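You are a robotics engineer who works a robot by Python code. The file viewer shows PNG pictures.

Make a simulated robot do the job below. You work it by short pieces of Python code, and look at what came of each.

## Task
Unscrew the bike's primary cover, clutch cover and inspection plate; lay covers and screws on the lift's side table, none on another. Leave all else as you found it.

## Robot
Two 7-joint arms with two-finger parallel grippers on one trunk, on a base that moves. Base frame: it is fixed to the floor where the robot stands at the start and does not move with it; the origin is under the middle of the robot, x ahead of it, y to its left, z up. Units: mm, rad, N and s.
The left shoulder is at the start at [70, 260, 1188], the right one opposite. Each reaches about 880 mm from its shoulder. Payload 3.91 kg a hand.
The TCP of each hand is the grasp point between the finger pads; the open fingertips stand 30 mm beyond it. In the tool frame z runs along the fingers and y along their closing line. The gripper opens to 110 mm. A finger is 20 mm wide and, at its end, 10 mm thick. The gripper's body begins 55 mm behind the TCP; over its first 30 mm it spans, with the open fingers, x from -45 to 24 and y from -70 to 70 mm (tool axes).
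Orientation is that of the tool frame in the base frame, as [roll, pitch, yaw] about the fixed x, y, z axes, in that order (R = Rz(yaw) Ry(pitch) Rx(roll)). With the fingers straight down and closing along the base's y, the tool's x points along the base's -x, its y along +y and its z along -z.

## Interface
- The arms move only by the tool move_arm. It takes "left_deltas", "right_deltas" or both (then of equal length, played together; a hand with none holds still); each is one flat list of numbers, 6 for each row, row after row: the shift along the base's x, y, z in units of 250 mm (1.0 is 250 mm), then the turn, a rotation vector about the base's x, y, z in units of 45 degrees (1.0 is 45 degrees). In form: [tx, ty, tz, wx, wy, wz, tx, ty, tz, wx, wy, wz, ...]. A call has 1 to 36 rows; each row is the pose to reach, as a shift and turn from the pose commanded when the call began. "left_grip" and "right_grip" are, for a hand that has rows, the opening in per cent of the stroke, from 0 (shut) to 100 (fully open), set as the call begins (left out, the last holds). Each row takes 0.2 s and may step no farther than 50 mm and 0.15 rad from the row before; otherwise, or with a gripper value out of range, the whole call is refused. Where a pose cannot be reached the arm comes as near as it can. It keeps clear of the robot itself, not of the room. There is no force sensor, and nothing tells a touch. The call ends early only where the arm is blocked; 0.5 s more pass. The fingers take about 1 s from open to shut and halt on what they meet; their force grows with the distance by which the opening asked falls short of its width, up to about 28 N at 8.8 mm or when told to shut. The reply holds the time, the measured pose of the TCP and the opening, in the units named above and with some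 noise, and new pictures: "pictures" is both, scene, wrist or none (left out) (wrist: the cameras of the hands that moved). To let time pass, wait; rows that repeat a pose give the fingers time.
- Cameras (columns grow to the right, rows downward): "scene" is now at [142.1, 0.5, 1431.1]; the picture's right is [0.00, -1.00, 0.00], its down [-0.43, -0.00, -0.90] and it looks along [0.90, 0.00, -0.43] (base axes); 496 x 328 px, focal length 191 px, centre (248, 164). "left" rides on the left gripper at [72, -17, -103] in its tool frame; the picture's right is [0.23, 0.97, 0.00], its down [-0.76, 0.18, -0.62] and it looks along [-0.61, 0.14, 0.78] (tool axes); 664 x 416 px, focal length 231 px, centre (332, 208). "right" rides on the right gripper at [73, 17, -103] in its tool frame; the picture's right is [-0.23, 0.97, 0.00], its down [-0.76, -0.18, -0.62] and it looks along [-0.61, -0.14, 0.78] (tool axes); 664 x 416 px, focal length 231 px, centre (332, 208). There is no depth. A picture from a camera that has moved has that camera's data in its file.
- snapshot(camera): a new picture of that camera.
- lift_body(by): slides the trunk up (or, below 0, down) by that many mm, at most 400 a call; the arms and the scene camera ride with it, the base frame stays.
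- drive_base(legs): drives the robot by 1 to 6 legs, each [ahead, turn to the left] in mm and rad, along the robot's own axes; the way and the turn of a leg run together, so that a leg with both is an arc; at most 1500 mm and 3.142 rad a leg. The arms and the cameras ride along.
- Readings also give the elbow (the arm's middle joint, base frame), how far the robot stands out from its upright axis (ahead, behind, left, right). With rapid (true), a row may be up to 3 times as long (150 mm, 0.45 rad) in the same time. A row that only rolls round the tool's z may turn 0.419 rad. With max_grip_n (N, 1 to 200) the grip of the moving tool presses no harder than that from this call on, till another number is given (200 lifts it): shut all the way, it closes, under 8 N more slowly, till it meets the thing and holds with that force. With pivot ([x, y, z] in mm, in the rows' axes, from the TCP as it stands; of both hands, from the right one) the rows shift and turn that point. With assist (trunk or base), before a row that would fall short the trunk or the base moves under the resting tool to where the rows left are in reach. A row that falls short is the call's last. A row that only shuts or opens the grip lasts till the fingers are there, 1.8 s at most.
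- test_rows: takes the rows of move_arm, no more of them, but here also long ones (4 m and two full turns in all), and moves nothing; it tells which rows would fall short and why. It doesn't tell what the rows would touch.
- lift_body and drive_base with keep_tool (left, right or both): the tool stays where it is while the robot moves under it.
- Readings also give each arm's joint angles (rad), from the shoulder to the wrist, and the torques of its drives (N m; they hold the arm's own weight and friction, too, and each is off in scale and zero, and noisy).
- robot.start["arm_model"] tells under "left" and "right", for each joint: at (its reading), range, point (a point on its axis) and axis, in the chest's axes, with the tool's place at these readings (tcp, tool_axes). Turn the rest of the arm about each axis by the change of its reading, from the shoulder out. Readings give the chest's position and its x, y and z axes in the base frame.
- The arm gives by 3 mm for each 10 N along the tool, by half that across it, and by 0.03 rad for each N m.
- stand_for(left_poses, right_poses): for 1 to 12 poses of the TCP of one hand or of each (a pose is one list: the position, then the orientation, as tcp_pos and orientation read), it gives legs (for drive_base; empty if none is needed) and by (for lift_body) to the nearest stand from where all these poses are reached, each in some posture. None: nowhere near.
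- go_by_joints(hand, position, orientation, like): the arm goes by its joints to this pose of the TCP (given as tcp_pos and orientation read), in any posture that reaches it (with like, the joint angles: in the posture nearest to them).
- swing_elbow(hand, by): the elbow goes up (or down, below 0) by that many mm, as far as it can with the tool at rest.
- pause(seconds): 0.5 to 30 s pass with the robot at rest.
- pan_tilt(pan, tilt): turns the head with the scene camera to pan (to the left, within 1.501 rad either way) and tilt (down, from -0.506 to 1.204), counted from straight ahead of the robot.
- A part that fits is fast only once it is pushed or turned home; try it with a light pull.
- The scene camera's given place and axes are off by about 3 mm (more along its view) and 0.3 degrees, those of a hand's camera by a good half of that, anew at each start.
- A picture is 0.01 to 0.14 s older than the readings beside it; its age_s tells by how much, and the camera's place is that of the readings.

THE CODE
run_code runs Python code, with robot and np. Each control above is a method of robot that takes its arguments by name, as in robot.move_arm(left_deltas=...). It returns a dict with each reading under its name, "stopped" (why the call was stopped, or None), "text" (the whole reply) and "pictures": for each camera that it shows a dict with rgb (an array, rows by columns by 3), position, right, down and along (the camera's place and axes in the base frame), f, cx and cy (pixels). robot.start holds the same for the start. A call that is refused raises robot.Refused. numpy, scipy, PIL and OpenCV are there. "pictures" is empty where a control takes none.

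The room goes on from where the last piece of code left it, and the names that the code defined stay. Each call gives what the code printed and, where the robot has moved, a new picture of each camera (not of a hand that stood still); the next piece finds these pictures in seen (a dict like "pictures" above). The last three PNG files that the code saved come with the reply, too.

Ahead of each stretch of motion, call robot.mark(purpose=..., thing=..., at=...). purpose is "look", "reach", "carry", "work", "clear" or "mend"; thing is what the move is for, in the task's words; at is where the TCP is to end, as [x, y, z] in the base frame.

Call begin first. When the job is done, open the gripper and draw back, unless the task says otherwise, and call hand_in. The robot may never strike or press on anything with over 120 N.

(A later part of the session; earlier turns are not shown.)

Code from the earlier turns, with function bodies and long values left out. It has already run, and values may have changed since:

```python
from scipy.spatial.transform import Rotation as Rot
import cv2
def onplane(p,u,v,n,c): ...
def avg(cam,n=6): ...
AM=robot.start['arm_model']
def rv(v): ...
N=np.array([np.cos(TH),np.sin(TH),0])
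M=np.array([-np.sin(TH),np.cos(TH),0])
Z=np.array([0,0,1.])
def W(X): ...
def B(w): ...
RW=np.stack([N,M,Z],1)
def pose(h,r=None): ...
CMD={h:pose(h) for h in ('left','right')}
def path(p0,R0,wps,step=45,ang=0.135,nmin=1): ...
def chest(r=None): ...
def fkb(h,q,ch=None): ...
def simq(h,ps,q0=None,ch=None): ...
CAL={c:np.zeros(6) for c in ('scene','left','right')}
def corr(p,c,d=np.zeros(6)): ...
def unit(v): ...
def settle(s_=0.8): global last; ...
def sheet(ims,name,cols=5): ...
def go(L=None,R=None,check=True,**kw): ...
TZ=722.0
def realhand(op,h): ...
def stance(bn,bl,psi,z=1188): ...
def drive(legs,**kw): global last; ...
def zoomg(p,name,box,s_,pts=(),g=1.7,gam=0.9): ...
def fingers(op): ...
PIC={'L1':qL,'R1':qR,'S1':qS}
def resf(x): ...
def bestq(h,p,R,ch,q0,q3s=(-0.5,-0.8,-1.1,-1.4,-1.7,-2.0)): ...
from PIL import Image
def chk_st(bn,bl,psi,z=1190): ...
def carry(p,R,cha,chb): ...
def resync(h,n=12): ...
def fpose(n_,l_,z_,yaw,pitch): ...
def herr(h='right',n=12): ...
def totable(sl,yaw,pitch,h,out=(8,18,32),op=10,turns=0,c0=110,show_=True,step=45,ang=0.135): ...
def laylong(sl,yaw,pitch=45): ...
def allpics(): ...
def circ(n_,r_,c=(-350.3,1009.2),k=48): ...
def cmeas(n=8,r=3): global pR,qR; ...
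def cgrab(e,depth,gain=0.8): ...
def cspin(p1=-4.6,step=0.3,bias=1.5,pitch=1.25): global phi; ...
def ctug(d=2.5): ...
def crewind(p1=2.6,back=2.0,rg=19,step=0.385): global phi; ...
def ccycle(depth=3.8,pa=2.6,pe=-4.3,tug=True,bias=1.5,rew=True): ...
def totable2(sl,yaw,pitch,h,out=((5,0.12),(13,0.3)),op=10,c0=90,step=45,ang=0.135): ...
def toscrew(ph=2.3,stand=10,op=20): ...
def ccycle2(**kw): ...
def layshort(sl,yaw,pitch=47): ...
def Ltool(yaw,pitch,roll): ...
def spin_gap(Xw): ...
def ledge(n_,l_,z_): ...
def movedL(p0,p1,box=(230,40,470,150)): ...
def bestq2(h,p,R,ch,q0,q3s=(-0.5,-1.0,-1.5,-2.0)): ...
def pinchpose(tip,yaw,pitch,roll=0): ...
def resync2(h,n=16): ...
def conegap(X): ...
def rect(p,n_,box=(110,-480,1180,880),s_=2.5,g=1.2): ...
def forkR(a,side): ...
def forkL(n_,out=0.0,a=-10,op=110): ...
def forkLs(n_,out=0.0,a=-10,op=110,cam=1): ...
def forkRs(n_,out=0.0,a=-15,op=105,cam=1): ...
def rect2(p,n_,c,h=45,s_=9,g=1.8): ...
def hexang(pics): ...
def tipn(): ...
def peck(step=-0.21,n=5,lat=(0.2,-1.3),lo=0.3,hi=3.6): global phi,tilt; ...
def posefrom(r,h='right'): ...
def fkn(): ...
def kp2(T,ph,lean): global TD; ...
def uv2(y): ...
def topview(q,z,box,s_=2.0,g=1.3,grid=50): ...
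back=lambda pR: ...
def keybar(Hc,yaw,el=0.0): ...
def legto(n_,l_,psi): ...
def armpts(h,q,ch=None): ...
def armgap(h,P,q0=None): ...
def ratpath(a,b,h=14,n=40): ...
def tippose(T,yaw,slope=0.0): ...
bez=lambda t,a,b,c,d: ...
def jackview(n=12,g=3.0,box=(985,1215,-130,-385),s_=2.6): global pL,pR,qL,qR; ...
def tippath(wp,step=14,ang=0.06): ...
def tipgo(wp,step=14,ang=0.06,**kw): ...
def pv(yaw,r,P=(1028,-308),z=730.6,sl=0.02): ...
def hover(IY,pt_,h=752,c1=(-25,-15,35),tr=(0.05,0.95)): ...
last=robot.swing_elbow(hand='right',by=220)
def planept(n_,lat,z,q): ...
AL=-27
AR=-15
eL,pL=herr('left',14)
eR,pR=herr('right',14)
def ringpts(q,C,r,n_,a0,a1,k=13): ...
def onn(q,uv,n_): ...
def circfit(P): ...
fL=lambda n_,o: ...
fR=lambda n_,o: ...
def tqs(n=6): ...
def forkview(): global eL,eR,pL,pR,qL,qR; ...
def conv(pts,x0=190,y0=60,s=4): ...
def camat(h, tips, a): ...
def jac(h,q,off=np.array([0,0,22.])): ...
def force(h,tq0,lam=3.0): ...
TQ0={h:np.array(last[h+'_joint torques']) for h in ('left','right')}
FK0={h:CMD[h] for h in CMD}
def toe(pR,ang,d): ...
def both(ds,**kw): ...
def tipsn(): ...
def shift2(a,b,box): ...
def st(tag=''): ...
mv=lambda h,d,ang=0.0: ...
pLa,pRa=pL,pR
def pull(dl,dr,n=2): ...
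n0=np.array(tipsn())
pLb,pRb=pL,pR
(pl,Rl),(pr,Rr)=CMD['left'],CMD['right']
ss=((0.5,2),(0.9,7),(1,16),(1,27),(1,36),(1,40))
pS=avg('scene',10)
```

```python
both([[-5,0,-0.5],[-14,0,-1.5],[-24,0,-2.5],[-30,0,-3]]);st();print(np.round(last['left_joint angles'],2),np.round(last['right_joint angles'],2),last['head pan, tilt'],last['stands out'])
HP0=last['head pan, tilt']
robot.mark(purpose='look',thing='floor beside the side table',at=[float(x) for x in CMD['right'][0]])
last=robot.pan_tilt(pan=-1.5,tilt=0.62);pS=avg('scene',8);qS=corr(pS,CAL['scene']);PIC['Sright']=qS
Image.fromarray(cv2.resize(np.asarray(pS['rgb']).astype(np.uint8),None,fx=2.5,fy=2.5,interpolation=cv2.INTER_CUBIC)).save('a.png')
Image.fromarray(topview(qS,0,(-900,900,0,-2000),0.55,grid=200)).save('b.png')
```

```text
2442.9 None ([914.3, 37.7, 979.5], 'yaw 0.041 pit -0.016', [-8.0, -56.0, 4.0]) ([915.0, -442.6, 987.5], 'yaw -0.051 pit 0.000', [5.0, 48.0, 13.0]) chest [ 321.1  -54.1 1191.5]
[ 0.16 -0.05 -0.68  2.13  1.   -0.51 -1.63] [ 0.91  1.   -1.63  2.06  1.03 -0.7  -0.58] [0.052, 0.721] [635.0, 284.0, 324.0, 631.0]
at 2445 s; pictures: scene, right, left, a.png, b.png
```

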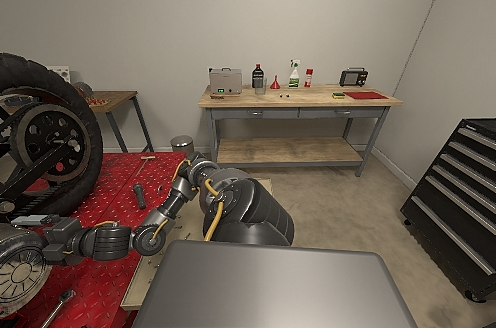

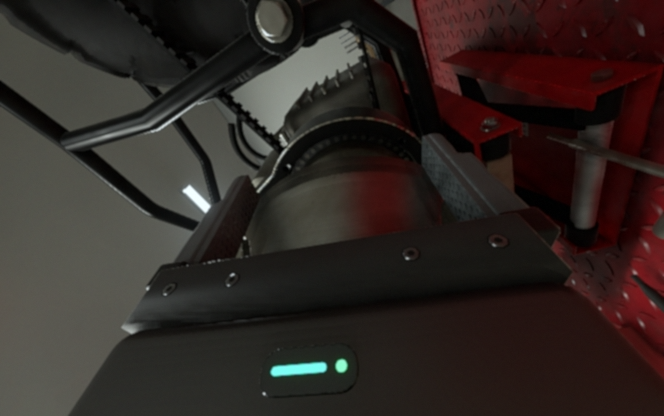

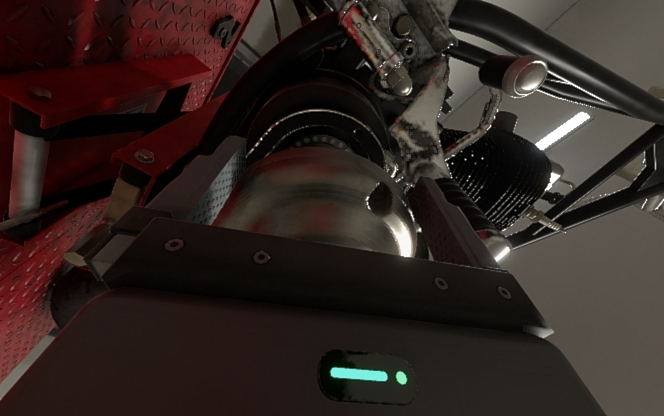

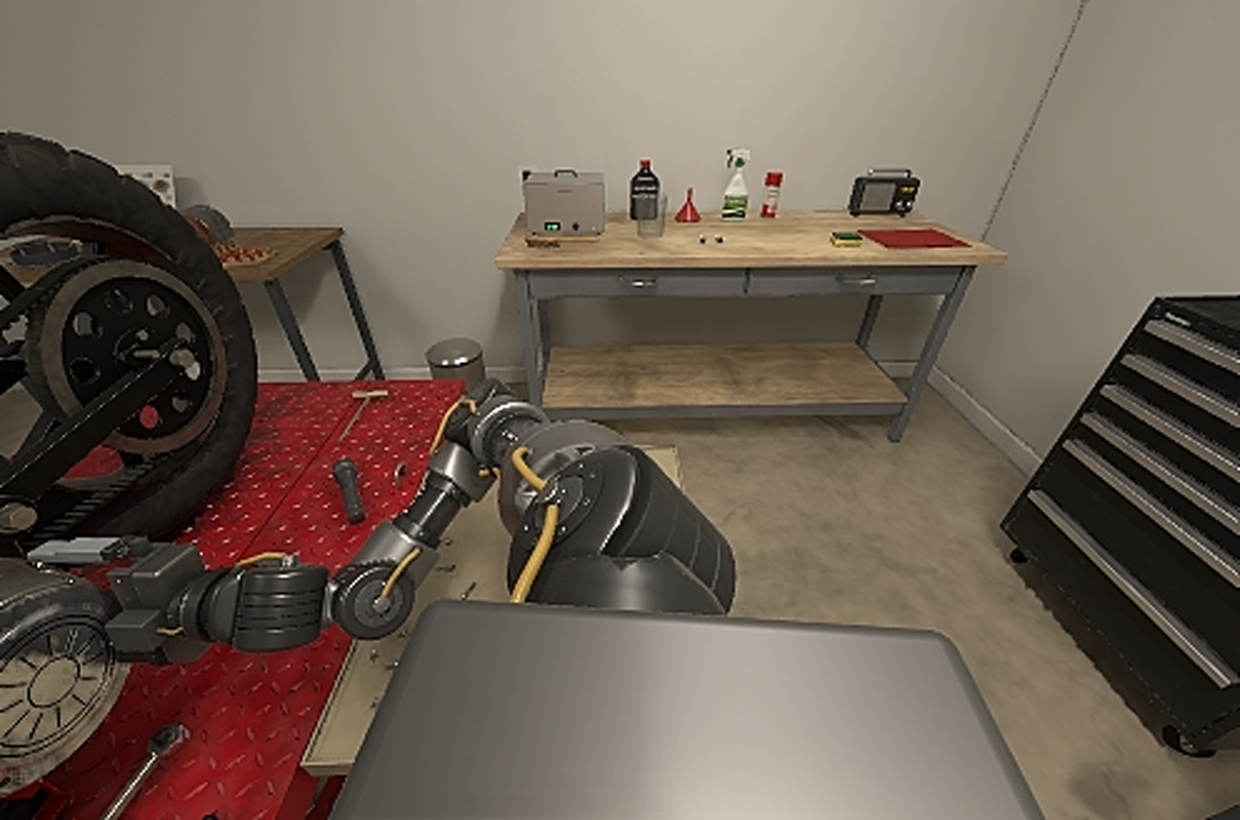

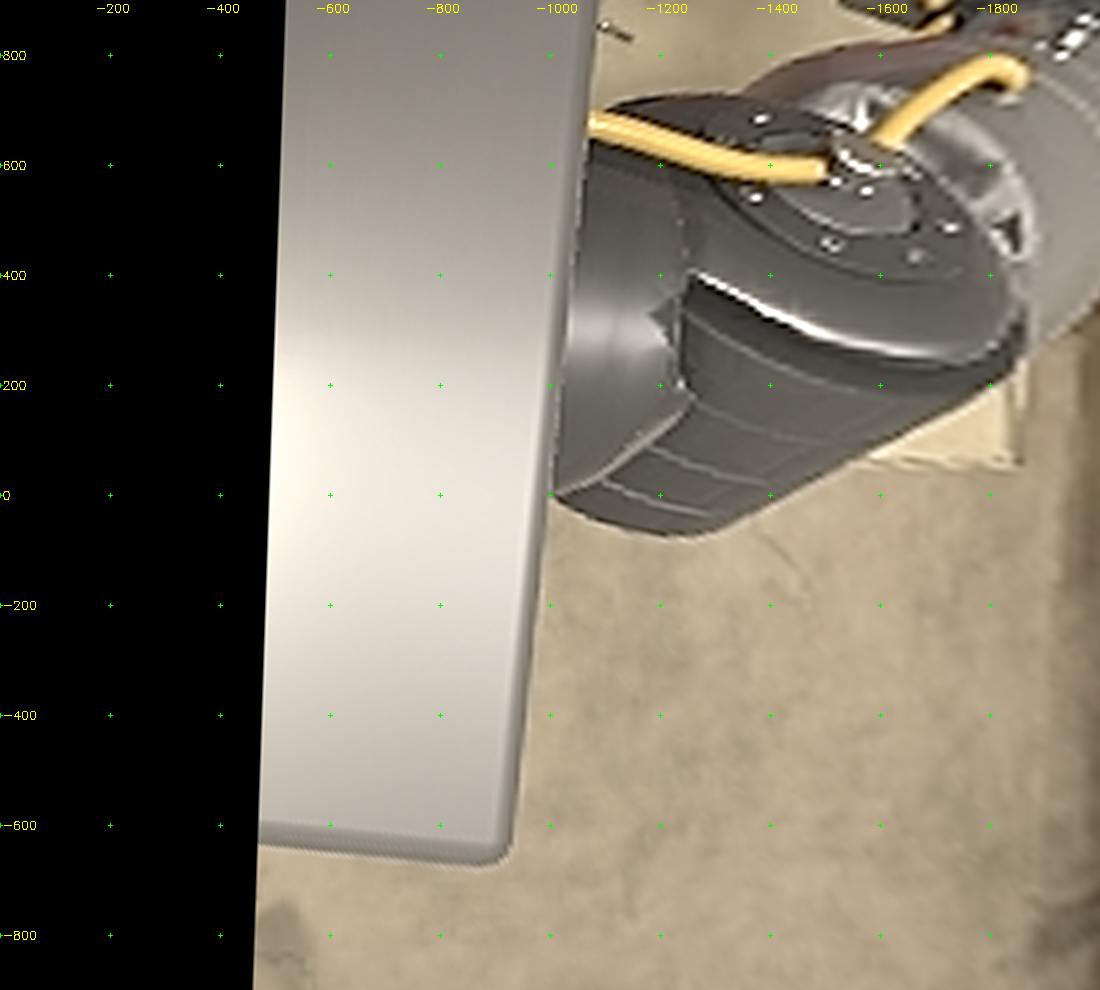

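```python
print('tool chest casters',[W(onplane(qS,x/2.5,y/2.5,Z,0)).round() for x,y in ((1018,562),(1190,752))])
def ringW(C,r,n_,k=72): a=np.linspace(0,2*np.pi,k,endpoint=False);return np.c_[np.full(k,n_),C[0]+r*np.cos(a),C[1]+r*np.sin(a)]
CFm,CRm=np.array([-11,1008.]),np.array([-351,1008.])
CFRONT=np.vstack([ringW(CFm,r,n_) for r,n_ in ((73,1003),(73,990),(70,983),(65,978),(52,972),(47,960),(43,957))])
CHUMP=np.vstack([ringW(CRm,r,n_) for r,n_ in ((101,1003),(101,987),(79,932),(76,928.5))]);CDISC=np.vstack([ringW(CRm,r,n_) for r,n_ in ((75.5,927.5),(75,923),(40,921),(1,920))])
EAR=np.array([[n_,l,z] for n_ in (979,1003) for l,z in ((-240,1098),(-288,1151),(-393,1147),(-425,1076))],float)
# cover pose: (t,Q) maps bike-frame W points to W points
def cpose(nrear,lat,lean,roll=0.0,yaw=0.0):
    Q=rv(np.array([0,0,yaw]))@rv(np.array([0,lean,0]))@rv(np.array([roll,0,0]));a=np.array([1003,-351,907.]);t=np.array([nrear,lat,0])-Q@a;t[2]=TZ-(CHUMP@Q.T)[:,2].min();return t,Q
def cmap(T,X): return X@T[1].T+T[0]
def hmap(T,pR): return B(cmap(T,W(pR[0]))),RW@T[1]@RW.T@pR[1]
def rollsim(T,dth,n,disc=True):
    out=[];RP=np.vstack([CHUMP,CDISC]) if disc else CHUMP
    for i in range(n):
        t,Q=T;a=cmap(T,RP);f=cmap(T,CFRONT);sm=lambda P:(lambda w:(P*w[:,None]).sum(0)/w.sum())(np.exp(-(P[:,2]-P[:,2].min())/0.08));a=sm(a);f=sm(f);ax=unit((f-a)*[1,1,0])
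        D=rv(-ax*dth);T=(D@(t-a)+a,D@Q)
        a2=cmap(T,RP);f2=cmap(T,CFRONT);h=np.cross(ax,[0,0,1.]);D=rv(h*-(f2[:,2].min()-a2[:,2].min())/np.linalg.norm((f-a)[:2]));T=(D@(T[0]-a)+a,D@T[1]);T=(T[0]+[0,0,TZ-cmap(T,RP)[:,2].min()],T[1]);out.append(T)
    return out
T_stand=cpose(482,-868,np.radians(14));T_rest=rollsim(cpose(482,-868,np.radians(12),-0.082),0.0,3)[-1];FLIP=[T_rest]+rollsim(T_rest,np.radians(1),92)
lean=lambda T:np.degrees(np.arcsin((T[1]@[1.,0,0])[2]))
for T in FLIP[::12]+[FLIP[-1]]: print('lean %.0f'%lean(T),'ear',cmap(T,np.array([990,-300,1135.])).round(),'disc',cmap(T,np.array([923,-351,1008.])).round(),'plate',cmap(T,np.array([976,-141,1012.])).round(),'dome',cmap(T,np.array([957,-11,1008.])).round(),'low',cmap(T,CFRONT)[:,2].min().round(1))
def earpose(beta,cam=1,depth=0.0,c=(-303,1126)):
    z=B([0,-np.sin(np.radians(beta)),-np.cos(np.radians(beta))]);y=cam*N;x=np.cross(y,z);return B([990,*c])+(depth-30)*z,np.stack([x,y,z],1)
print(W(earpose(45,1)[1][:,0]).round(2),np.round(AM['left']['range'],2).tolist())
FKL=(B([1005.5-30,39.1,980.8]),forkLs(1000,0,AL,110)[1]);FKR=(B([1004.3-30,-441.5,986.6]),forkRs(1000,0,AR,110)[1])
for nm,pR,h in (('L',FKL,'left'),('R',FKR,'right')):
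    p,R=hmap(T_stand,pR);print(nm,W(p).round(),'lowest',(W(p+np.vstack([realhand(110,h),fingers(110)])@R.T)[:,2].min()-TZ).round(1))
```

```text
tool chest casters [array([-1081., -1170.,     0.]), array([-1107.,  -588.,     0.])]
lean -12 ear [ 516. -798.  943.] disc [ 425. -860.  837.] plate [ 474. -650.  813.] dome [ 452. -521.  803.] low 722.0
lean -0 ear [ 469. -798.  945.] disc [ 402. -860.  823.] plate [ 455. -650.  810.] dome [ 436. -521.  795.] low 722.0
lean 12 ear [ 422. -798.  941.] disc [ 382. -859.  807.] plate [ 437. -650.  805.] dome [ 422. -521.  787.] low 722.0
lean 24 ear [ 378. -796.  929.] disc [ 366. -859.  791.] plate [ 420. -649.  798.] dome [ 409. -520.  775.] low 722.0
lean 36 ear [ 336. -788.  918.] disc [ 353. -856.  783.] plate [ 405. -646.  793.] dome [ 399. -518.  764.] low 722.0
lean 47 ear [ 298. -782.  899.] disc [ 341. -854.  773.] plate [ 391. -644.  786.] dome [ 392. -517.  752.] low 722.0
lean 59 ear [ 263. -779.  874.] disc [ 332. -854.  760.] plate [ 379. -643.  780.] dome [ 387. -517.  744.] low 722.0
lean 71 ear [ 235. -776.  842.] disc [ 326. -853.  747.] plate [ 367. -642.  772.] dome [ 383. -516.  736.] low 722.0
lean 78 ear [ 220. -775.  818.] disc [ 323. -853.  737.] plate [ 361. -641.  765.] dome [ 381. -516.  731.] low 722.0
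[-0.    0.71 -0.71] [[-1.15, 2.97], [-0.4, 2.57], [-2.57, 2.57], [0.03, 2.51], [-1.47, 1.47], [-2.01, 2.01], [-3.0, 3.0]]
L [ 473. -478.  800.] lowest 10.4
R [ 473. -959.  806.] lowest 13.5
at 2445 s; pictures: none, as the robot has not moved
```

```python
st('now');print(CMD['left'][0].round(1),CMD['right'][0].round(1));print('L',np.round(last['left_joint angles'],2),'R',np.round(last['right_joint angles'],2))
print(last['text'][:2500])
forkview()
ps=avg('scene',4);zoomg(ps,'c.png',(0,0,496,328),2.5,g=1.2)
for k in ['T_stand','T_rest','FKL','FKR']: print(k,globals()[k])
print(len(FLIP),CFRONT.shape,CHUMP.shape,CDISC.shape,np.shape(EAR))
```

```text
now 2445.0 None ([914.1, 38.1, 980.3], 'yaw 0.042 pit -0.014', [-8.0, -56.0, 4.0]) ([914.7, -441.3, 986.3], 'yaw -0.050 pit -0.002', [6.0, 48.0, 13.0]) chest [ 321.   -54.  1191.5]
[866.1 179.4 986.1] [ 943.8 -253.1  994.6]
L [ 0.16 -0.05 -0.68  2.14  1.   -0.51 -1.63] R [ 0.91  1.   -1.63  2.06  1.03 -0.7  -0.58]
time: 2445.0
left_tcp_pos: [862.3, 198.4, 979.4]
left_orientation: [1.588, 0.492, 1.805]
left_gripper_width: 110.0
left_joint angles: [0.157, -0.054, -0.684, 2.136, 1.0, -0.508, -1.63]
left_joint torques: [15.48, -19.4, -22.84, 3.81, -13.44, -2.79, -0.53]
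left_elbow: [458.0, 241.3, 824.0]
right_tcp_pos: [950.5, -271.2, 986.9]
right_orientation: [-1.571, 0.244, -1.438]
right_gripper_width: 110.1
right_joint angles: [0.909, 0.995, -1.63, 2.058, 1.026, -0.7, -0.578]
right_joint torques: [16.31, -21.58, 5.27, 21.55, -7.54, 7.93, 0.48]
right_elbow: [619.7, -534.1, 1048.5]
trunk travel left (down, up): [-703.0, 237.0]
robot x, y, heading: [323.9, 5.3, 0.078]
stands out: [635.0, 284.0, 324.0, 630.0]
chest position: [325.5, 5.4, 1191.5]
chest axes: [[0.9968, 0.08, -0.0026], [-0.08, 0.9968, 0.0007], [0.0026, -0.0005, 1.0]]
head pan, tilt: [-1.499, 0.62]
herr [ 1.3 19.4 -4.3] [  3.2 -18.1 -10.3] tips [916.4  37.4 981.1] [ 915.7 -439.5  985.7] grips 110.0 110.1
T_stand (array([-710.63 , -517.   ,   84.589]), array([[ 0.97 ,  0.   ,  0.242],
       [ 0.   ,  1.   ,  0.   ],
       [-0.242,  0.   ,  0.97 ]]))
T_rest (array([-693.002, -592.777,   18.43 ]), array([[ 0.978, -0.017,  0.207],
       [-0.   ,  0.997,  0.082],
       [-0.208, -0.081,  0.975]]))
FKL (array([952.04 , 216.216, 980.8  ]), array([[-0.162, -0.083,  0.983],
       [ 0.876,  0.446,  0.182],
       [-0.454,  0.891,  0.   ]]))
FKR (array([1038.442, -256.555,  986.6  ]), array([[ 0.176, -0.047,  0.983],
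       [-0.95 ,  0.254,  0.182],
       [-0.259, -0.966,  0.   ]]))
93 (504, 3) (288, 3) (288, 3) (8, 3)
at 2445 s; pictures: a.png, b.png, c.png
```

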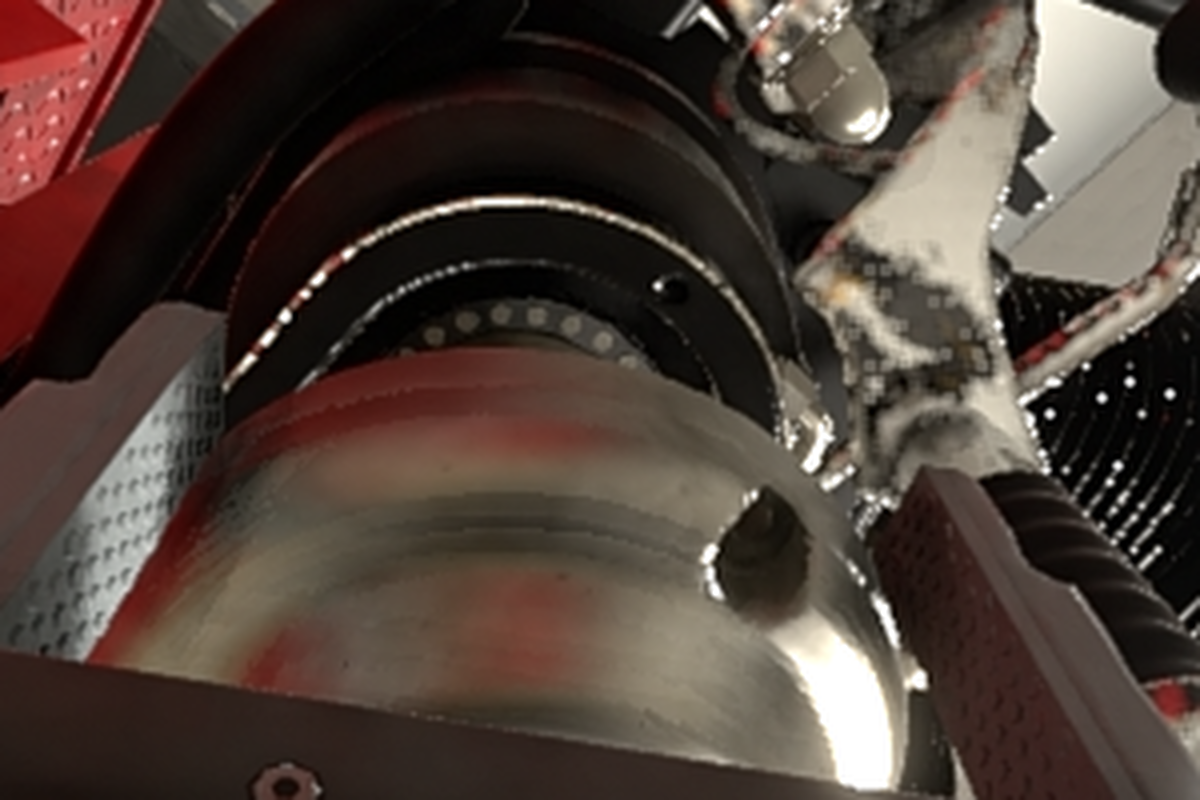

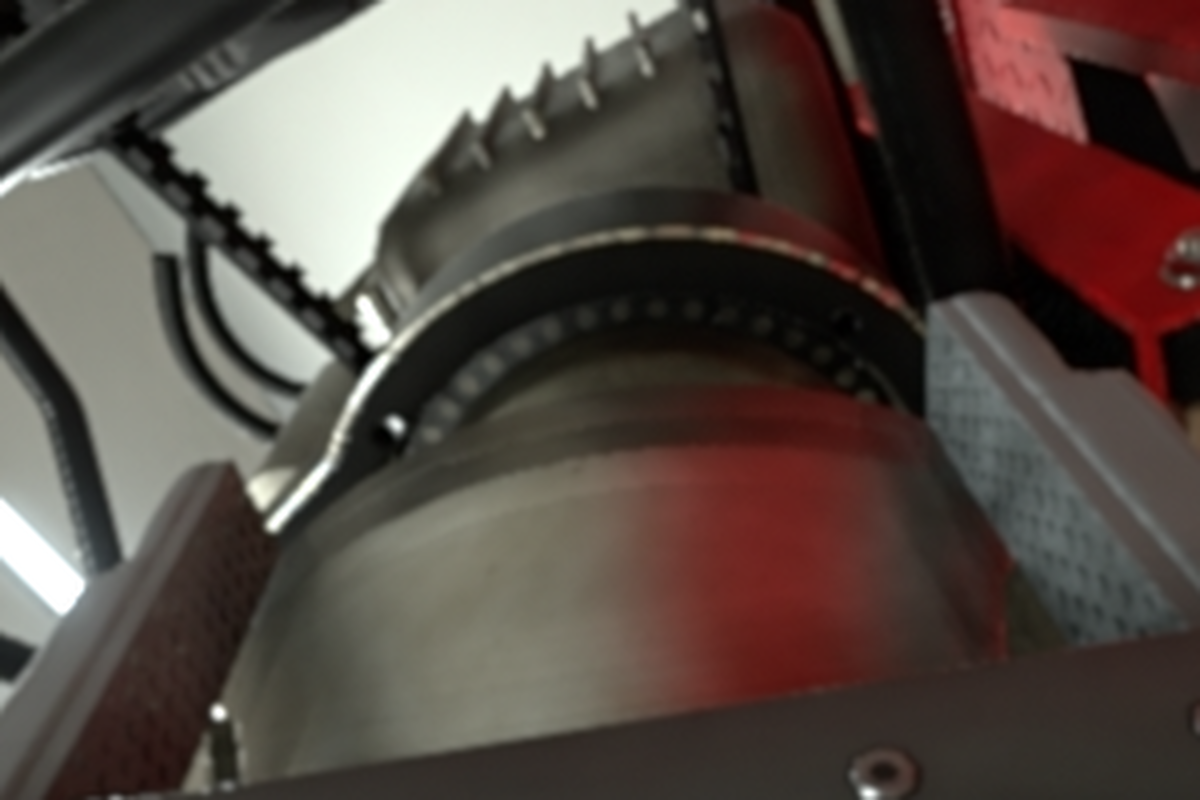

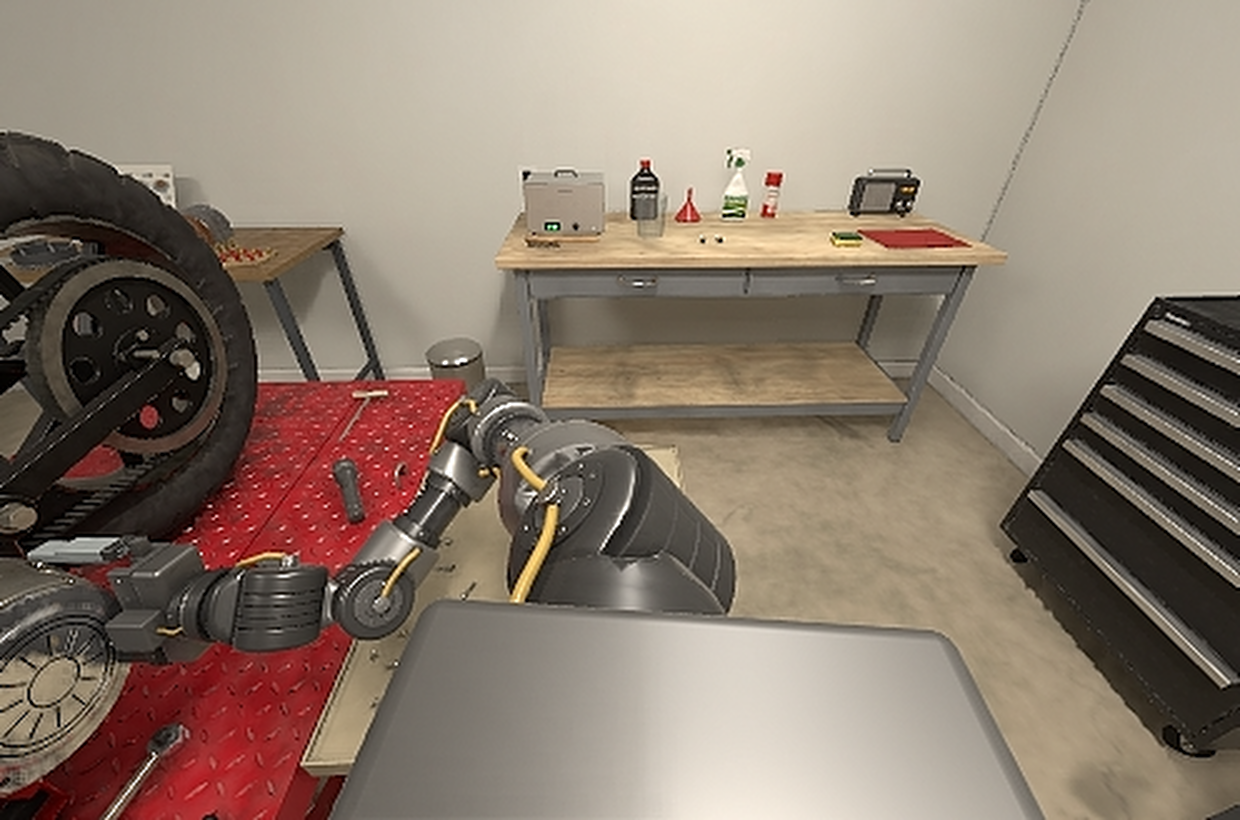

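```python
import sys
import time
t0=time.time()
def marg(h,q):
    lo,hi=np.array(AM[h]['range']).T;return np.min(np.minimum(q-lo,hi-q))
def rel(pR,ch):
    c0,C0=chest();c,C=ch;Q=C@C0.T;return c+Q@(pR[0]-c0),Q@pR[1]
def runq(h,P,q0,ch):
    S=simq(h,P,q0,ch);Q=np.array([s_[0] for s_ in S]);el=np.array([W(fkb(h,q,ch)[2][3]) for q in Q])
    return dict(err=round(max(s_[1] for s_ in S),1),m=round(min(marg(h,q) for q in Q),2),tr=round(np.linalg.norm(np.diff(np.vstack([q0,Q]),axis=0),axis=1).sum(),1),el=el[-1].round().tolist(),q=Q[-1])
qL0,qR0=np.array(last['left_joint angles']),np.array(last['right_joint angles'])
for bn,bl,bz in ((-200,-600,1190),(-200,-700,1190),(-200,-700,1090),(-150,-700,1120),(-130,-620,1120),(-250,-660,1120)):
    ch=stance(bn,bl,0,bz);o=[]
    for h,FK,q0 in (('left',FKL,qL0),('right',FKR,qR0)):
        a=rel(pose(h),ch);r=runq(h,path(*a,[hmap(T_stand,FK)]),q0,ch);o.append(r)
    print((bn,bl,bz),'L',{k:v for k,v in o[0].items() if k!='q'},o[0]['q'].round(2),'R',{k:v for k,v in o[1].items() if k!='q'},o[1]['q'].round(2))
    for beta in (35,55):
      for cam in (1,-1):
        e=earpose(beta,cam);p0,R0=hmap(T_stand,FKL);pe,Re=hmap(T_rest,e)
        r1=runq('left',path(p0+60*M,R0,[(pe-70*Re[:,2],Re),(pe,Re)],step=60,ang=0.25),o[0]['q'],ch)
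        r2=runq('left',[hmap(T,e) for T in FLIP[:88:8]],r1['q'],ch)
        print('    ',beta,cam,'to ear',{k:v for k,v in r1.items() if k!='q'},'flip',{k:v for k,v in r2.items() if k!='q'},r2['q'].round(2))
print(time.time()-t0)
```

```text
4(0.0), 'tr': np.float64(4.3), 'el': [223.0, -472.0, 1150.0]} flip {'err': np.float64(42.8), 'm': np.float64(0.0), 'tr': np.float64(5.3), 'el': [-11.0, -351.0, 830.0]} [ 0.29  0.05 -1.23  1.83  0.39 -0.63 -1.08]
     35 -1 to ear {'err': np.float64(36.8), 'm': np.float64(0.01), 'tr': np.float64(4.3), 'el': [209.0, -504.0, 1141.0]} flip {'err': np.float64(36.8), 'm': np.float64(0.0), 'tr': np.float64(4.5), 'el': [223.0, -441.0, 1093.0]} [ 1.37 -0.23 -2.57  1.78  0.98 -1.14 -3.  ]
     55 1 to ear {'err': np.float64(26.7), 'm': np.float64(0.0), 'tr': np.float64(5.1), 'el': [222.0, -464.0, 1120.0]} flip {'err': np.float64(74.9), 'm': np.float64(0.0), 'tr': np.float64(5.0), 'el': [108.0, -445.0, 914.0]} [ 0.63 -0.31  0.4   0.03 -1.38 -0.07 -2.23]
     55 -1 to ear {'err': np.float64(25.3), 'm': np.float64(0.08), 'tr': np.float64(3.8), 'el': [213.0, -484.0, 1112.0]} flip {'err': np.float64(25.3), 'm': np.float64(0.0), 'tr': np.float64(3.6), 'el': [227.0, -381.0, 1069.0]} [ 1.31 -0.06 -2.57  1.66  0.99 -0.54 -3.  ]
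(-200, -700, 1190) L {'err': np.float64(0.0), 'm': np.float64(0.43), 'tr': np.float64(1.3), 'el': [2.0, -368.0, 842.0]} [ 0.29  0.23 -0.52  1.51  0.37 -0.46 -0.8 ] R {'err': np.float64(0.0), 'm': np.float64(0.46), 'tr': np.float64(0.8), 'el': [106.0, -1159.0, 969.0]} [ 0.82  0.63 -1.62  1.49  0.75 -0.73 -0.24]
     35 1 to ear {'err': np.float64(15.7), 'm': np.float64(0.0), 'tr': np.float64(5.6), 'el': [228.0, -558.0, 1142.0]} flip {'err': np.float64(26.4), 'm': np.float64(0.0), 'tr': np.float64(6.5), 'el': [-104.0, -412.0, 812.0]} [ 0.01  0.13 -0.75  2.04 -0.09 -0.61 -1.1 ]
     35 -1 to ear {'err': np.float64(15.6), 'm': np.float64(0.13), 'tr': np.float64(4.4), 'el': [228.0, -558.0, 1142.0]} flip {'err': np.float64(21.1), 'm': np.float64(0.0), 'tr': np.float64(4.4), 'el': [242.0, -439.0, 1116.0]} [ 1.44  0.05 -2.57  2.01  0.9  -0.99 -3.  ]
     55 1 to ear {'err': np.float64(7.4), 'm': np.float64(0.1), 'tr': np.float64(6.5), 'el': [229.0, -533.0, 1110.0]} flip {'err': np.float64(7.4), 'm': np.float64(0.15), 'tr': np.float64(3.9), 'el': [200.0, -346.0, 1028.0]} [ 1.18  0.31 -2.39  1.87  0.94 -0.32 -0.22]
     55 -1 to ear {'err': np.float64(7.3), 'm': np.float64(0.15), 'tr': np.float64(3.9), 'el': [229.0, -533.0, 1110.0]} flip {'err': np.float64(19.2), 'm': np.float64(0.0), 'tr': np.float64(3.8), 'el': [229.0, -379.0, 1082.0]} [ 1.35  0.21 -2.57  1.8   0.94 -0.31 -3.  ]
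(-200, -700, 1090) L {'err': np.float64(0.0), 'm': np.float64(0.44), 'tr': np.float64(1.2), 'el': [19.0, -366.0, 749.0]} [ 0.34  0.23 -0.45  1.76  0.34 -0.75 -0.9 ] R {'err': np.float64(0.0), 'm': np.float64(0.53), 'tr': np.float64(0.7), 'el': [114.0, -1193.0, 917.0]} [ 0.95  0.74 -1.56  1.76  0.63 -0.92 -0.27]
     35 1 to ear {'err': np.float64(12.9), 'm': np.float64(0.0), 'tr': np.float64(5.5), 'el': [231.0, -558.0, 1095.0]} flip {'err': np.float64(163.9), 'm': np.float64(0.0), 'tr': np.float64(6.6), 'el': [102.0, -535.0, 805.0]} [ 0.62 -0.3   0.65  0.03 -1.47  0.04 -2.47]
     35 -1 to ear {'err': np.float64(12.9), 'm': np.float64(0.14), 'tr': np.float64(5.2), 'el': [231.0, -558.0, 1095.0]} flip {'err': np.float64(15.5), 'm': np.float64(0.0), 'tr': np.float64(4.8), 'el': [249.0, -452.0, 1111.0]} [ 1.69  0.01 -2.57  2.24  0.97 -1.13 -3.  ]
     55 1 to ear {'err': np.float64(0.1), 'm': np.float64(0.0), 'tr': np.float64(6.9), 'el': [237.0, -536.0, 1069.0]} flip {'err': np.float64(0.0), 'm': np.float64(0.15), 'tr': np.float64(4.2), 'el': [211.0, -313.0, 980.0]} [ 1.31  0.41 -2.23  2.13  0.76 -0.47 -0.22]
     55 -1 to ear {'err': np.float64(0.1), 'm': np.float64(0.17), 'tr': np.float64(4.5), 'el': [237.0, -534.0, 1070.0]} flip {'err': np.float64(14.5), 'm': np.float64(0.0), 'tr': np.float64(4.1), 'el': [244.0, -375.0, 1080.0]} [ 1.61  0.22 -2.57  2.09  0.91 -0.49 -3.  ]
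(-150, -700, 1120) L {'err': np.float64(0.0), 'm': np.float64(0.43), 'tr': np.float64(1.0), 'el': [25.0, -347.0, 767.0]} [ 0.22  0.29 -0.53  1.86  0.47 -0.71 -0.92] R {'err': np.float64(0.0), 'm': np.float64(0.45), 'tr': np.float64(0.4), 'el': [143.0, -1195.0, 922.0]} [ 0.85  0.75 -1.64  1.85  0.93 -0.9  -0.49]
     35 1 to ear {'err': np.float64(0.0), 'm': np.float64(0.0), 'tr': np.float64(6.7), 'el': [281.0, -551.0, 1155.0]} flip {'err': np.float64(0.0), 'm': np.float64(0.17), 'tr': np.float64(6.1), 'el': [70.0, -360.0, 781.0]} [ 0.41  0.29 -1.47  2.3   0.76 -0.87 -1.22]
     35 -1 to ear {'err': np.float64(0.0), 'm': np.float64(0.21), 'tr': np.float64(4.6), 'el': [285.0, -537.0, 1161.0]} flip {'err': np.float64(23.9), 'm': np.float64(0.0), 'tr': np.float64(6.3), 'el': [33.0, -484.0, 760.0]} [ 0.23 -0.08 -0.5   2.43 -1.47 -1.24 -3.  ]
     55 1 to ear {'err': np.float64(0.0), 'm': np.float64(0.0), 'tr': np.float64(5.3), 'el': [296.0, -493.0, 1106.0]} flip {'err': np.float64(0.0), 'm': np.float64(0.3), 'tr': np.float64(3.8), 'el': [82.0, -288.0, 812.0]} [ 0.45  0.49 -1.19  2.2  -0.04 -0.45 -0.57]
     55 -1 to ear {'err': np.float64(0.0), 'm': np.float64(0.47), 'tr': np.float64(3.6), 'el': [299.0, -445.0, 1111.0]} flip {'err': np.float64(25.4), 'm': np.float64(0.0), 'tr': np.float64(4.3), 'el': [294.0, -382.0, 1093.0]} [ 1.57  0.2  -2.57  2.15  0.86 -0.53 -3.  ]
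(-130, -620, 1120) L {'err': np.float64(0.0), 'm': np.float64(0.4), 'tr': np.float64(0.6), 'el': [39.0, -345.0, 754.0]} [ 0.2   0.09 -0.62  1.86  0.69 -0.67 -1.2 ] R {'err': np.float64(0.0), 'm': np.float64(0.49), 'tr': np.float64(0.4), 'el': [122.0, -1172.0, 959.0]} [ 0.86  0.96 -1.67  1.9   0.83 -0.78 -0.32]
     35 1 to ear {'err': np.float64(83.5), 'm': np.float64(0.0), 'tr': np.float64(3.7), 'el': [230.0, -524.0, 938.0]} flip {'err': np.float64(83.5), 'm': np.float64(0.0), 'tr': np.float64(3.2), 'el': [-102.0, -448.0, 753.0]} [-0.16 -0.17 -0.93  2.16  0.23 -0.81 -1.61]
     35 -1 to ear {'err': np.float64(0.0), 'm': np.float64(0.03), 'tr': np.float64(4.8), 'el': [283.0, -520.0, 1143.0]} flip {'err': np.float64(0.0), 'm': np.float64(0.0), 'tr': np.float64(3.9), 'el': [280.0, -529.0, 1124.0]} [ 1.64 -0.4  -2.32  2.16 -0.57 -1.68 -1.52]
     55 1 to ear {'err': np.float64(0.0), 'm': np.float64(0.0), 'tr': np.float64(6.4), 'el': [301.0, -475.0, 1108.0]} flip {'err': np.float64(0.0), 'm': np.float64(0.17), 'tr': np.float64(4.0), 'el': [132.0, -283.0, 802.0]} [ 0.53  0.29 -1.4   2.11  0.17 -0.57 -0.68]
     55 -1 to ear {'err': np.float64(0.0), 'm': np.float64(0.32), 'tr': np.float64(3.6), 'el': [314.0, -423.0, 1107.0]} flip {'err': np.float64(20.9), 'm': np.float64(0.0), 'tr': np.float64(4.3), 'el': [315.0, -410.0, 1086.0]} [ 1.55 -0.09 -2.57  2.06  0.97 -0.77 -3.  ]
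(-250, -660, 1120) L {'err': np.float64(0.0), 'm': np.float64(0.41), 'tr': np.float64(1.3), 'el': [5.0, -375.0, 789.0]} [ 0.44  0.1  -0.46  1.48  0.35 -0.59 -0.93] R {'err': np.float64(0.0), 'm': np.float64(0.57), 'tr': np.float64(1.0), 'el': [71.0, -1148.0, 950.0]} [ 0.97  0.73 -1.55  1.51  0.46 -0.72 -0.07]
     35 1 to ear {'err': np.float64(45.6), 'm': np.float64(0.0), 'tr': np.float64(3.7), 'el': [176.0, -530.0, 1108.0]} flip {'err': np.float64(45.6), 'm': np.float64(0.0), 'tr': np.float64(5.9), 'el': [-55.0, -398.0, 761.0]} [ 0.28  0.07 -0.85  2.01 -0.06 -0.81 -0.95]
     35 -1 to ear {'err': np.float64(45.6), 'm': np.float64(0.1), 'tr': np.float64(4.6), 'el': [176.0, -530.0, 1107.0]} flip {'err': np.float64(45.6), 'm': np.float64(0.0), 'tr': np.float64(4.5), 'el': [197.0, -435.0, 1095.0]} [ 1.57 -0.05 -2.57  1.97  1.   -1.05 -3.  ]
     55 1 to ear {'err': np.float64(33.6), 'm': np.float64(0.04), 'tr': np.float64(4.8), 'el': [181.0, -510.0, 1079.0]} flip {'err': np.float64(33.6), 'm': np.float64(0.0), 'tr': np.float64(4.7), 'el': [-82.0, -508.0, 770.0]} [ 0.19 -0.28 -0.06  1.82 -1.18 -0.55 -0.88]
     55 -1 to ear {'err': np.float64(33.6), 'm': np.float64(0.15), 'tr': np.float64(4.1), 'el': [181.0, -510.0, 1079.0]} flip {'err': np.float64(33.6), 'm': np.float64(0.0), 'tr': np.float64(3.7), 'el': [195.0, -377.0, 1068.0]} [ 1.5   0.1  -2.57  1.83  0.99 -0.48 -3.  ]
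42.25036549568176
at 2445 s; pictures: none, as the robot has not moved
```

```python
for h in AM:
    for k,v in AM[h].items():
        if k in('tcp','tool_axes','range') or not isinstance(v,list): print(h,k,v)
def fkB(h,Q):
    m=AM[h];n=len(Q);R=np.tile(np.eye(3),(n,1,1));t=np.zeros((n,3));P=[];A=[]
    for i in range(7):
        p=np.array(m['point'][i],float);a=unit(np.array(m['axis'][i],float));P.append(R@p+t);A.append(R@a)
        K=np.array([[0,-a[2],a[1]],[a[2],0,-a[0]],[-a[1],a[0],0]]);th=(Q[:,i]-m['at'][i])[:,None,None];Ri=np.eye(3)+np.sin(th)*K+(1-np.cos(th))*(K@K)
        t=np.einsum('nij,nj->ni',R,p-Ri@p)+t;R=R@Ri
    return R@np.array(m['tcp'],float)+t,R@np.array(m['tool_axes'],float).T,np.stack(P,1),np.stack(A,1)
def ikB(h,T,R,Q0,it=40,center=0.15):
    lo,hi=np.array(AM[h]['range']).T;Q=Q0.copy();mid=(lo+hi)/2
    for k in range(it):
        t,r,P,A=fkB(h,Q);e=np.c_[(T-t)/300,Rot.from_matrix(R@r.transpose(0,2,1)).as_rotvec()]
        J=np.concatenate([np.cross(A,t[:,None]-P)/300,A],2).transpose(0,2,1);Jp=J.transpose(0,2,1)@np.linalg.inv(J@J.transpose(0,2,1)+0.002*np.eye(6))
        g=(np.exp(-(Q-lo)/0.25)-np.exp(-(hi-Q)/0.25));g=g/(np.abs(g).max(1,keepdims=True)+0.05)*(center if k<it-6 else 0)
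        dq=np.einsum('nij,nj->ni',Jp,e-np.einsum('nij,nj->ni',J,g))+g;dq*=np.minimum(1,0.4/(np.abs(dq).max(1,keepdims=True)+1e-9));Q=np.clip(Q+dq,lo,hi)
    t,r,P,A=fkB(h,Q);err=np.linalg.norm(T-t,axis=1)+300*Rot.from_matrix(R@r.transpose(0,2,1)).magnitude()
    return Q,err,np.minimum(Q-lo,hi-Q).min(1),P
def toch(CH,p,R):
    c=np.array([x[0] for x in CH]);C=np.array([x[1] for x in CH]);return np.einsum('nji,nj->ni',C,p-c),C.transpose(0,2,1)@R
def track(h,CH,P,Q0,it=14,center=0.1):
    Q=Q0;ms=[];els=[];Qs=[];c=np.array([x[0] for x in CH]);C=np.array([x[1] for x in CH])
    for p,R in P:
        Q,e,m,PP=ikB(h,*toch(CH,p,R),Q,it,center);ms.append(np.where(e<3,m,-e/100));els.append(W(c+np.einsum('nij,nj->ni',C,PP[:,3])));Qs.append(Q)
    return np.array(Qs),np.array(ms),np.array(els)
t0=time.time();CH=[stance(-200,-700,0,1190)]*200
Q,m,el=track('left',CH,[hmap(T_stand,FKL)],np.tile(qL0,(200,1)),it=40);print(Q[0,0].round(2),m[0,0],el[0,0],time.time()-t0)
```

```text
left range [[-1.15192, 2.96706], [-0.40143, 2.56563], [-2.56563, 2.56563], [0.03491, 2.51327], [-1.46608, 1.46608], [-2.00713, 2.00713], [-3.00197, 3.00197]]
left tcp [354.2, 154.8, 49.5]
left tool_axes [[-1.0, -0.0002, 0.0001], [-0.0002, 1.0, -0.0004], [-0.0001, -0.0004, -1.0]]
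right range [[-1.15192, 2.96706], [-0.40143, 2.56563], [-2.56563, 2.56563], [0.03491, 2.51327], [-1.46608, 1.46608], [-2.00713, 2.00713], [-3.00197, 3.00197]]
right tcp [365.6, -124.9, 66.9]
right tool_axes [[-1.0, -0.0005, -0.0013], [-0.0005, 1.0, 0.0018], [0.0013, 0.0018, -1.0]]
[ 0.4   0.38 -0.82  1.49  0.52 -0.53 -0.59] 0.7801688402458442 [  30.067 -321.006  867.042] 0.21183443069458008
at 2445 s; pictures: none, as the robot has not moved
```

```python
import itertools
t0=time.time()
G=list(itertools.product((-260,-190,-120),(-450,-550,-650,-750,-850),(-0.6,-0.3,0,0.25),(1100,1200,1300,1400)));CH=[stance(*g) for g in G];G=np.array(G,float);K_=len(G)
QL,mL,elL=track('left',CH,[hmap(T_stand,FKL)],np.tile(qL0,(K_,1)),it=40);QR,mR,elR=track('right',CH,[hmap(T_stand,FKR)],np.tile(qR0,(K_,1)),it=40)
RES={}
for beta in (15,30,45,60):
    for cam in (1,-1):
        e=earpose(beta,cam);best=None
        for seed in ([1.2,0.6,-1.8,1.8,0,-1.2,0],[0.6,0.4,-0.8,1.6,0,0,1.5*cam],[1.2,0.6,-1.8,1.8,0,-1.2,-2.0],[1.2,0.6,-1.8,1.8,0,-1.2,2.0]):
            Q0,_,_=track('left',CH,[hmap(FLIP[0],e)],np.tile(seed,(K_,1)).astype(float),it=40)
            Q,m,el=track('left',CH,[hmap(T,e) for T in FLIP[:91:10]],Q0[0],it=10);m=np.where((el[...,0]>140)&(el[...,2]<830),-0.01,m);mm=m.min(0);tr=np.linalg.norm(np.diff(Q,axis=0),axis=2).sum(0)
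            if best is None: best=[mm,tr,Q[0],Q[-1]]
            else:
                b=mm>best[0];best=[np.where(b,mm,best[0]),np.where(b,tr,best[1]),np.where(b[:,None],Q[0],best[2]),np.where(b[:,None],Q[-1],best[3])]
        RES[beta,cam]=best;tot=np.minimum(np.minimum(mL[0],mR[0]),best[0])
        print(beta,cam)
        for i in np.argsort(-tot)[:3]: print('   ',G[i].tolist(),'fork %.2f %.2f flip %.2f tr %.1f'%(mL[0,i],mR[0,i],best[0][i],best[1][i]),best[2][i].round(2),best[3][i].round(2))
print(time.time()-t0)
```

```text
15 1
    [-120.0, -750.0, -0.3, 1400.0] fork 0.74 0.15 flip 0.14 tr 3.8 [ 0.7  -0.22  0.28  1.03  0.17 -1.81 -1.45] [-0.33  0.09 -0.89  1.33  0.81  0.34 -1.18]
    [-120.0, -850.0, 0.0, 1300.0] fork 0.95 0.54 flip 0.11 tr 7.0 [ 1.58 -0.04 -2.24  0.71 -0.89  0.86  1.04] [ 0.12  0.49 -1.71  1.8   1.2  -0.12 -1.12]
    [-190.0, -850.0, -0.3, 1300.0] fork 1.01 0.08 flip 0.23 tr 6.7 [ 1.58  0.34 -2.18  0.78 -0.96  0.8   0.97] [-0.12  0.57 -1.29  1.84  1.15 -0.07 -1.1 ]
15 -1
    [-120.0, -750.0, -0.3, 1400.0] fork 0.74 0.15 flip 0.03 tr 5.3 [ 0.74 -0.22  0.52  0.96 -0.62 -1.8   2.3 ] [-0.27  0.13 -1.04  1.3   0.96  0.28  2.06]
    [-120.0, -650.0, -0.3, 1400.0] fork 0.59 0.17 flip 0.01 tr 5.6 [ 0.88 -0.23  0.29  0.6  -0.49 -1.53  2.4 ] [ 0.08 -0.09 -1.72  0.82  1.42 -0.2   2.43]
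    [-120.0, -850.0, 0.0, 1400.0] fork 0.72 0.30 flip -0.05 tr 5.0 [ 0.95 -0.21  0.28  0.45 -0.53 -1.56  2.17] [-0.31  0.25 -0.82  1.44  0.44  0.34  1.9 ]
30 1
    [-190.0, -750.0, -0.3, 1300.0] fork 0.91 0.35 flip 0.38 tr 5.4 [ 1.49  0.31 -2.01  0.76 -0.74  0.79  1.12] [ 0.09  0.51 -1.46  1.74  1.02 -0.07 -1.  ]
    [-120.0, -850.0, 0.0, 1300.0] fork 0.95 0.54 flip 0.32 tr 5.0 [ 1.5   0.15 -2.03  0.84 -0.77  0.8   1.03] [ 0.1   0.64 -1.53  1.81  0.8   0.07 -0.99]
    [-120.0, -750.0, 0.0, 1300.0] fork 0.80 0.65 flip 0.32 tr 5.5 [ 1.49 -0.08 -2.12  0.67 -0.64  0.86  1.22] [ 0.15  0.4  -1.62  1.71  0.88 -0.05 -1.07]
30 -1
    [-120.0, -650.0, -0.3, 1400.0] fork 0.59 0.17 flip 0.01 tr 4.6 [ 0.82 -0.22  0.56  0.65 -0.79 -1.46  2.49] [-0.19  0.04 -0.97  1.2   0.62  0.38  1.96]
    [-190.0, -550.0, -0.3, 1200.0] fork 0.59 0.85 flip -0.14 tr 4.3 [ 1.57 -0.14 -2.51  0.34  0.    1.13 -1.09] [ 1.3  -0.31 -2.48  1.75 -0.58 -1.85 -1.56]
    [-190.0, -450.0, -0.6, 1200.0] fork 0.47 -0.35 flip 0.08 tr 4.2 [ 1.61  0.09 -2.26  0.47 -0.46  0.95 -1.42] [ 1.11 -0.1  -2.08  1.6  -1.01 -1.92 -1.46]
45 1
    [-120.0, -550.0, -0.3, 1300.0] fork 0.53 0.82 flip 0.52 tr 4.5 [ 1.34  0.12 -1.77  0.83 -0.51  0.52  1.32] [ 0.24  0.13 -1.63  1.42  0.91 -0.07 -0.96]
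    [-190.0, -650.0, -0.3, 1300.0] fork 0.74 0.51 flip 0.60 tr 4.4 [ 1.37  0.21 -1.92  0.65 -0.44  0.82  1.29] [ 0.25  0.41 -1.5   1.58  0.78  0.01 -0.87]
    [-120.0, -750.0, 0.0, 1300.0] fork 0.80 0.65 flip 0.48 tr 4.2 [ 1.38  0.08 -1.92  0.79 -0.53  0.79  1.17] [ 0.23  0.5  -1.57  1.68  0.58  0.13 -0.93]
45 -1
    [-120.0, -550.0, -0.3, 1100.0] fork 0.41 0.83 flip 0.03 tr 4.5 [ 1.7   0.23 -1.79  1.13 -0.57  0.54 -1.5 ] [ 1.52 -0.37 -2.44  2.12 -0.54 -1.97 -1.59]
    [-120.0, -650.0, -0.3, 1400.0] fork 0.59 0.17 flip 0.00 tr 4.0 [ 0.81 -0.16  0.75  0.54 -1.   -1.29  2.52] [-0.28 -0.04 -0.33  1.22 -0.37  0.47  1.47]
    [-190.0, -450.0, -0.6, 1100.0] fork 0.37 0.54 flip -0.13 tr 4.3 [ 1.69  0.36 -1.84  0.88 -0.59  0.63 -1.53] [ 1.64 -0.21 -2.56  1.99 -0.23 -1.82 -1.69]
60 1
    [-120.0, -650.0, -0.3, 1300.0] fork 0.70 0.70 flip 0.59 tr 3.3 [ 1.15  0.48 -1.59  1.17 -0.34  0.5   1.2 ] [ 0.2   0.47 -1.48  1.61  0.58  0.22 -0.91]
    [-120.0, -750.0, 0.0, 1300.0] fork 0.80 0.65 flip 0.57 tr 3.3 [ 1.25  0.17 -1.81  0.81 -0.31  0.85  1.19] [ 0.34  0.53 -1.56  1.59  0.35  0.37 -0.83]
    [-190.0, -550.0, -0.3, 1200.0] fork 0.59 0.85 flip 0.55 tr 3.7 [ 1.39  0.15 -1.76  0.68 -0.27  0.75  1.45] [ 0.54  0.35 -1.59  1.71  0.58 -0.13 -0.78]
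60 -1
    [-120.0, -550.0, -0.3, 1300.0] fork 0.53 0.82 flip -0.15 tr 3.6 [ 0.89 -0.24  0.71  0.51 -1.13 -1.06  2.74] [-0.15 -0.01 -0.55  1.45 -0.37  0.2   1.64]
    [-120.0, -550.0, -0.3, 1400.0] fork 0.41 -0.21 flip -0.23 tr 4.3 [ 1.02 -0.09 -1.86  0.19 -0.01  0.91 -1.77] [ 0.32 -0.18 -2.43  0.21  1.23 -0.03 -2.97]
    [-120.0, -850.0, 0.0, 1400.0] fork 0.72 0.30 flip -0.42 tr 4.1 [ 1.03  0.06 -1.99  0.18 -0.    1.3  -1.89] [ 0.46  0.28 -2.49  0.65  1.46  0.33 -3.  ]
21.488402843475342
at 2445 s; pictures: none, as the robot has not moved
```

```python
robot.mark(purpose='carry',thing='primary cover',at=[float(x) for x in hmap(T_stand,FKR)[0]])
last=robot.pan_tilt(pan=-0.05,tilt=0.85)
drive([[-505,0],[0,-1.45]]);st('turned')
c,C=chest();print(W(c).round(1),np.arctan2(C[:,0]@M,C[:,0]@N))
forkview();sheet([zoomg(p_,None,(220,90,460,250),2.6,g=1.5) for p_ in (pLb,pL,pRb,pR)],'a.png',2)
pS=avg('scene',6);qS=corr(pS,CAL['scene']);zoomg(pS,'b.png',(0,0,496,328),2.5,g=1.1)
```

```text
None ['robot x, y, heading: [-182.7, -31.2, -1.362]', 'chest position: [-183.0, -36.3, 1191.7]']
t=2467.3 stopped=None
 left W=[ -28.4 -551.2  979.9] err=[15.7  0.9 -6.5] rot=[0.01  0.022 0.044] grip=110.4 q=[ 0.16 -0.05 -0.68  2.13  1.   -0.51 -1.63]
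 right W=[-500.4 -612.1  986.1] err=[-20.   -7.4  -8.7] rot=[-0.002  0.019 -0.05 ] grip=110.1 q=[ 0.91  1.   -1.63  2.06  1.03 -0.7  -0.58]
turned 2467.3 None ([-21.1, -579.4, 980.3], 'yaw -0.986 pit -0.014', [-55.0, 1.0, 4.0]) ([-497.8, -639.7, 986.6], 'yaw -0.997 pit -0.001', [50.0, -0.0, 13.0]) chest [-186.6   -2.3 1191.7]
[-186.6   -2.3 1191.7] -1.548815516201779
herr [21.1  1.6 -5.5] [-17.6  -6.4  -9.2] tips [   6.6 -551.5  980.2] [-468.4 -611.7  986.9] grips 110.4 110.1
at 2467 s; pictures: scene, right, left, a.png, b.png
```

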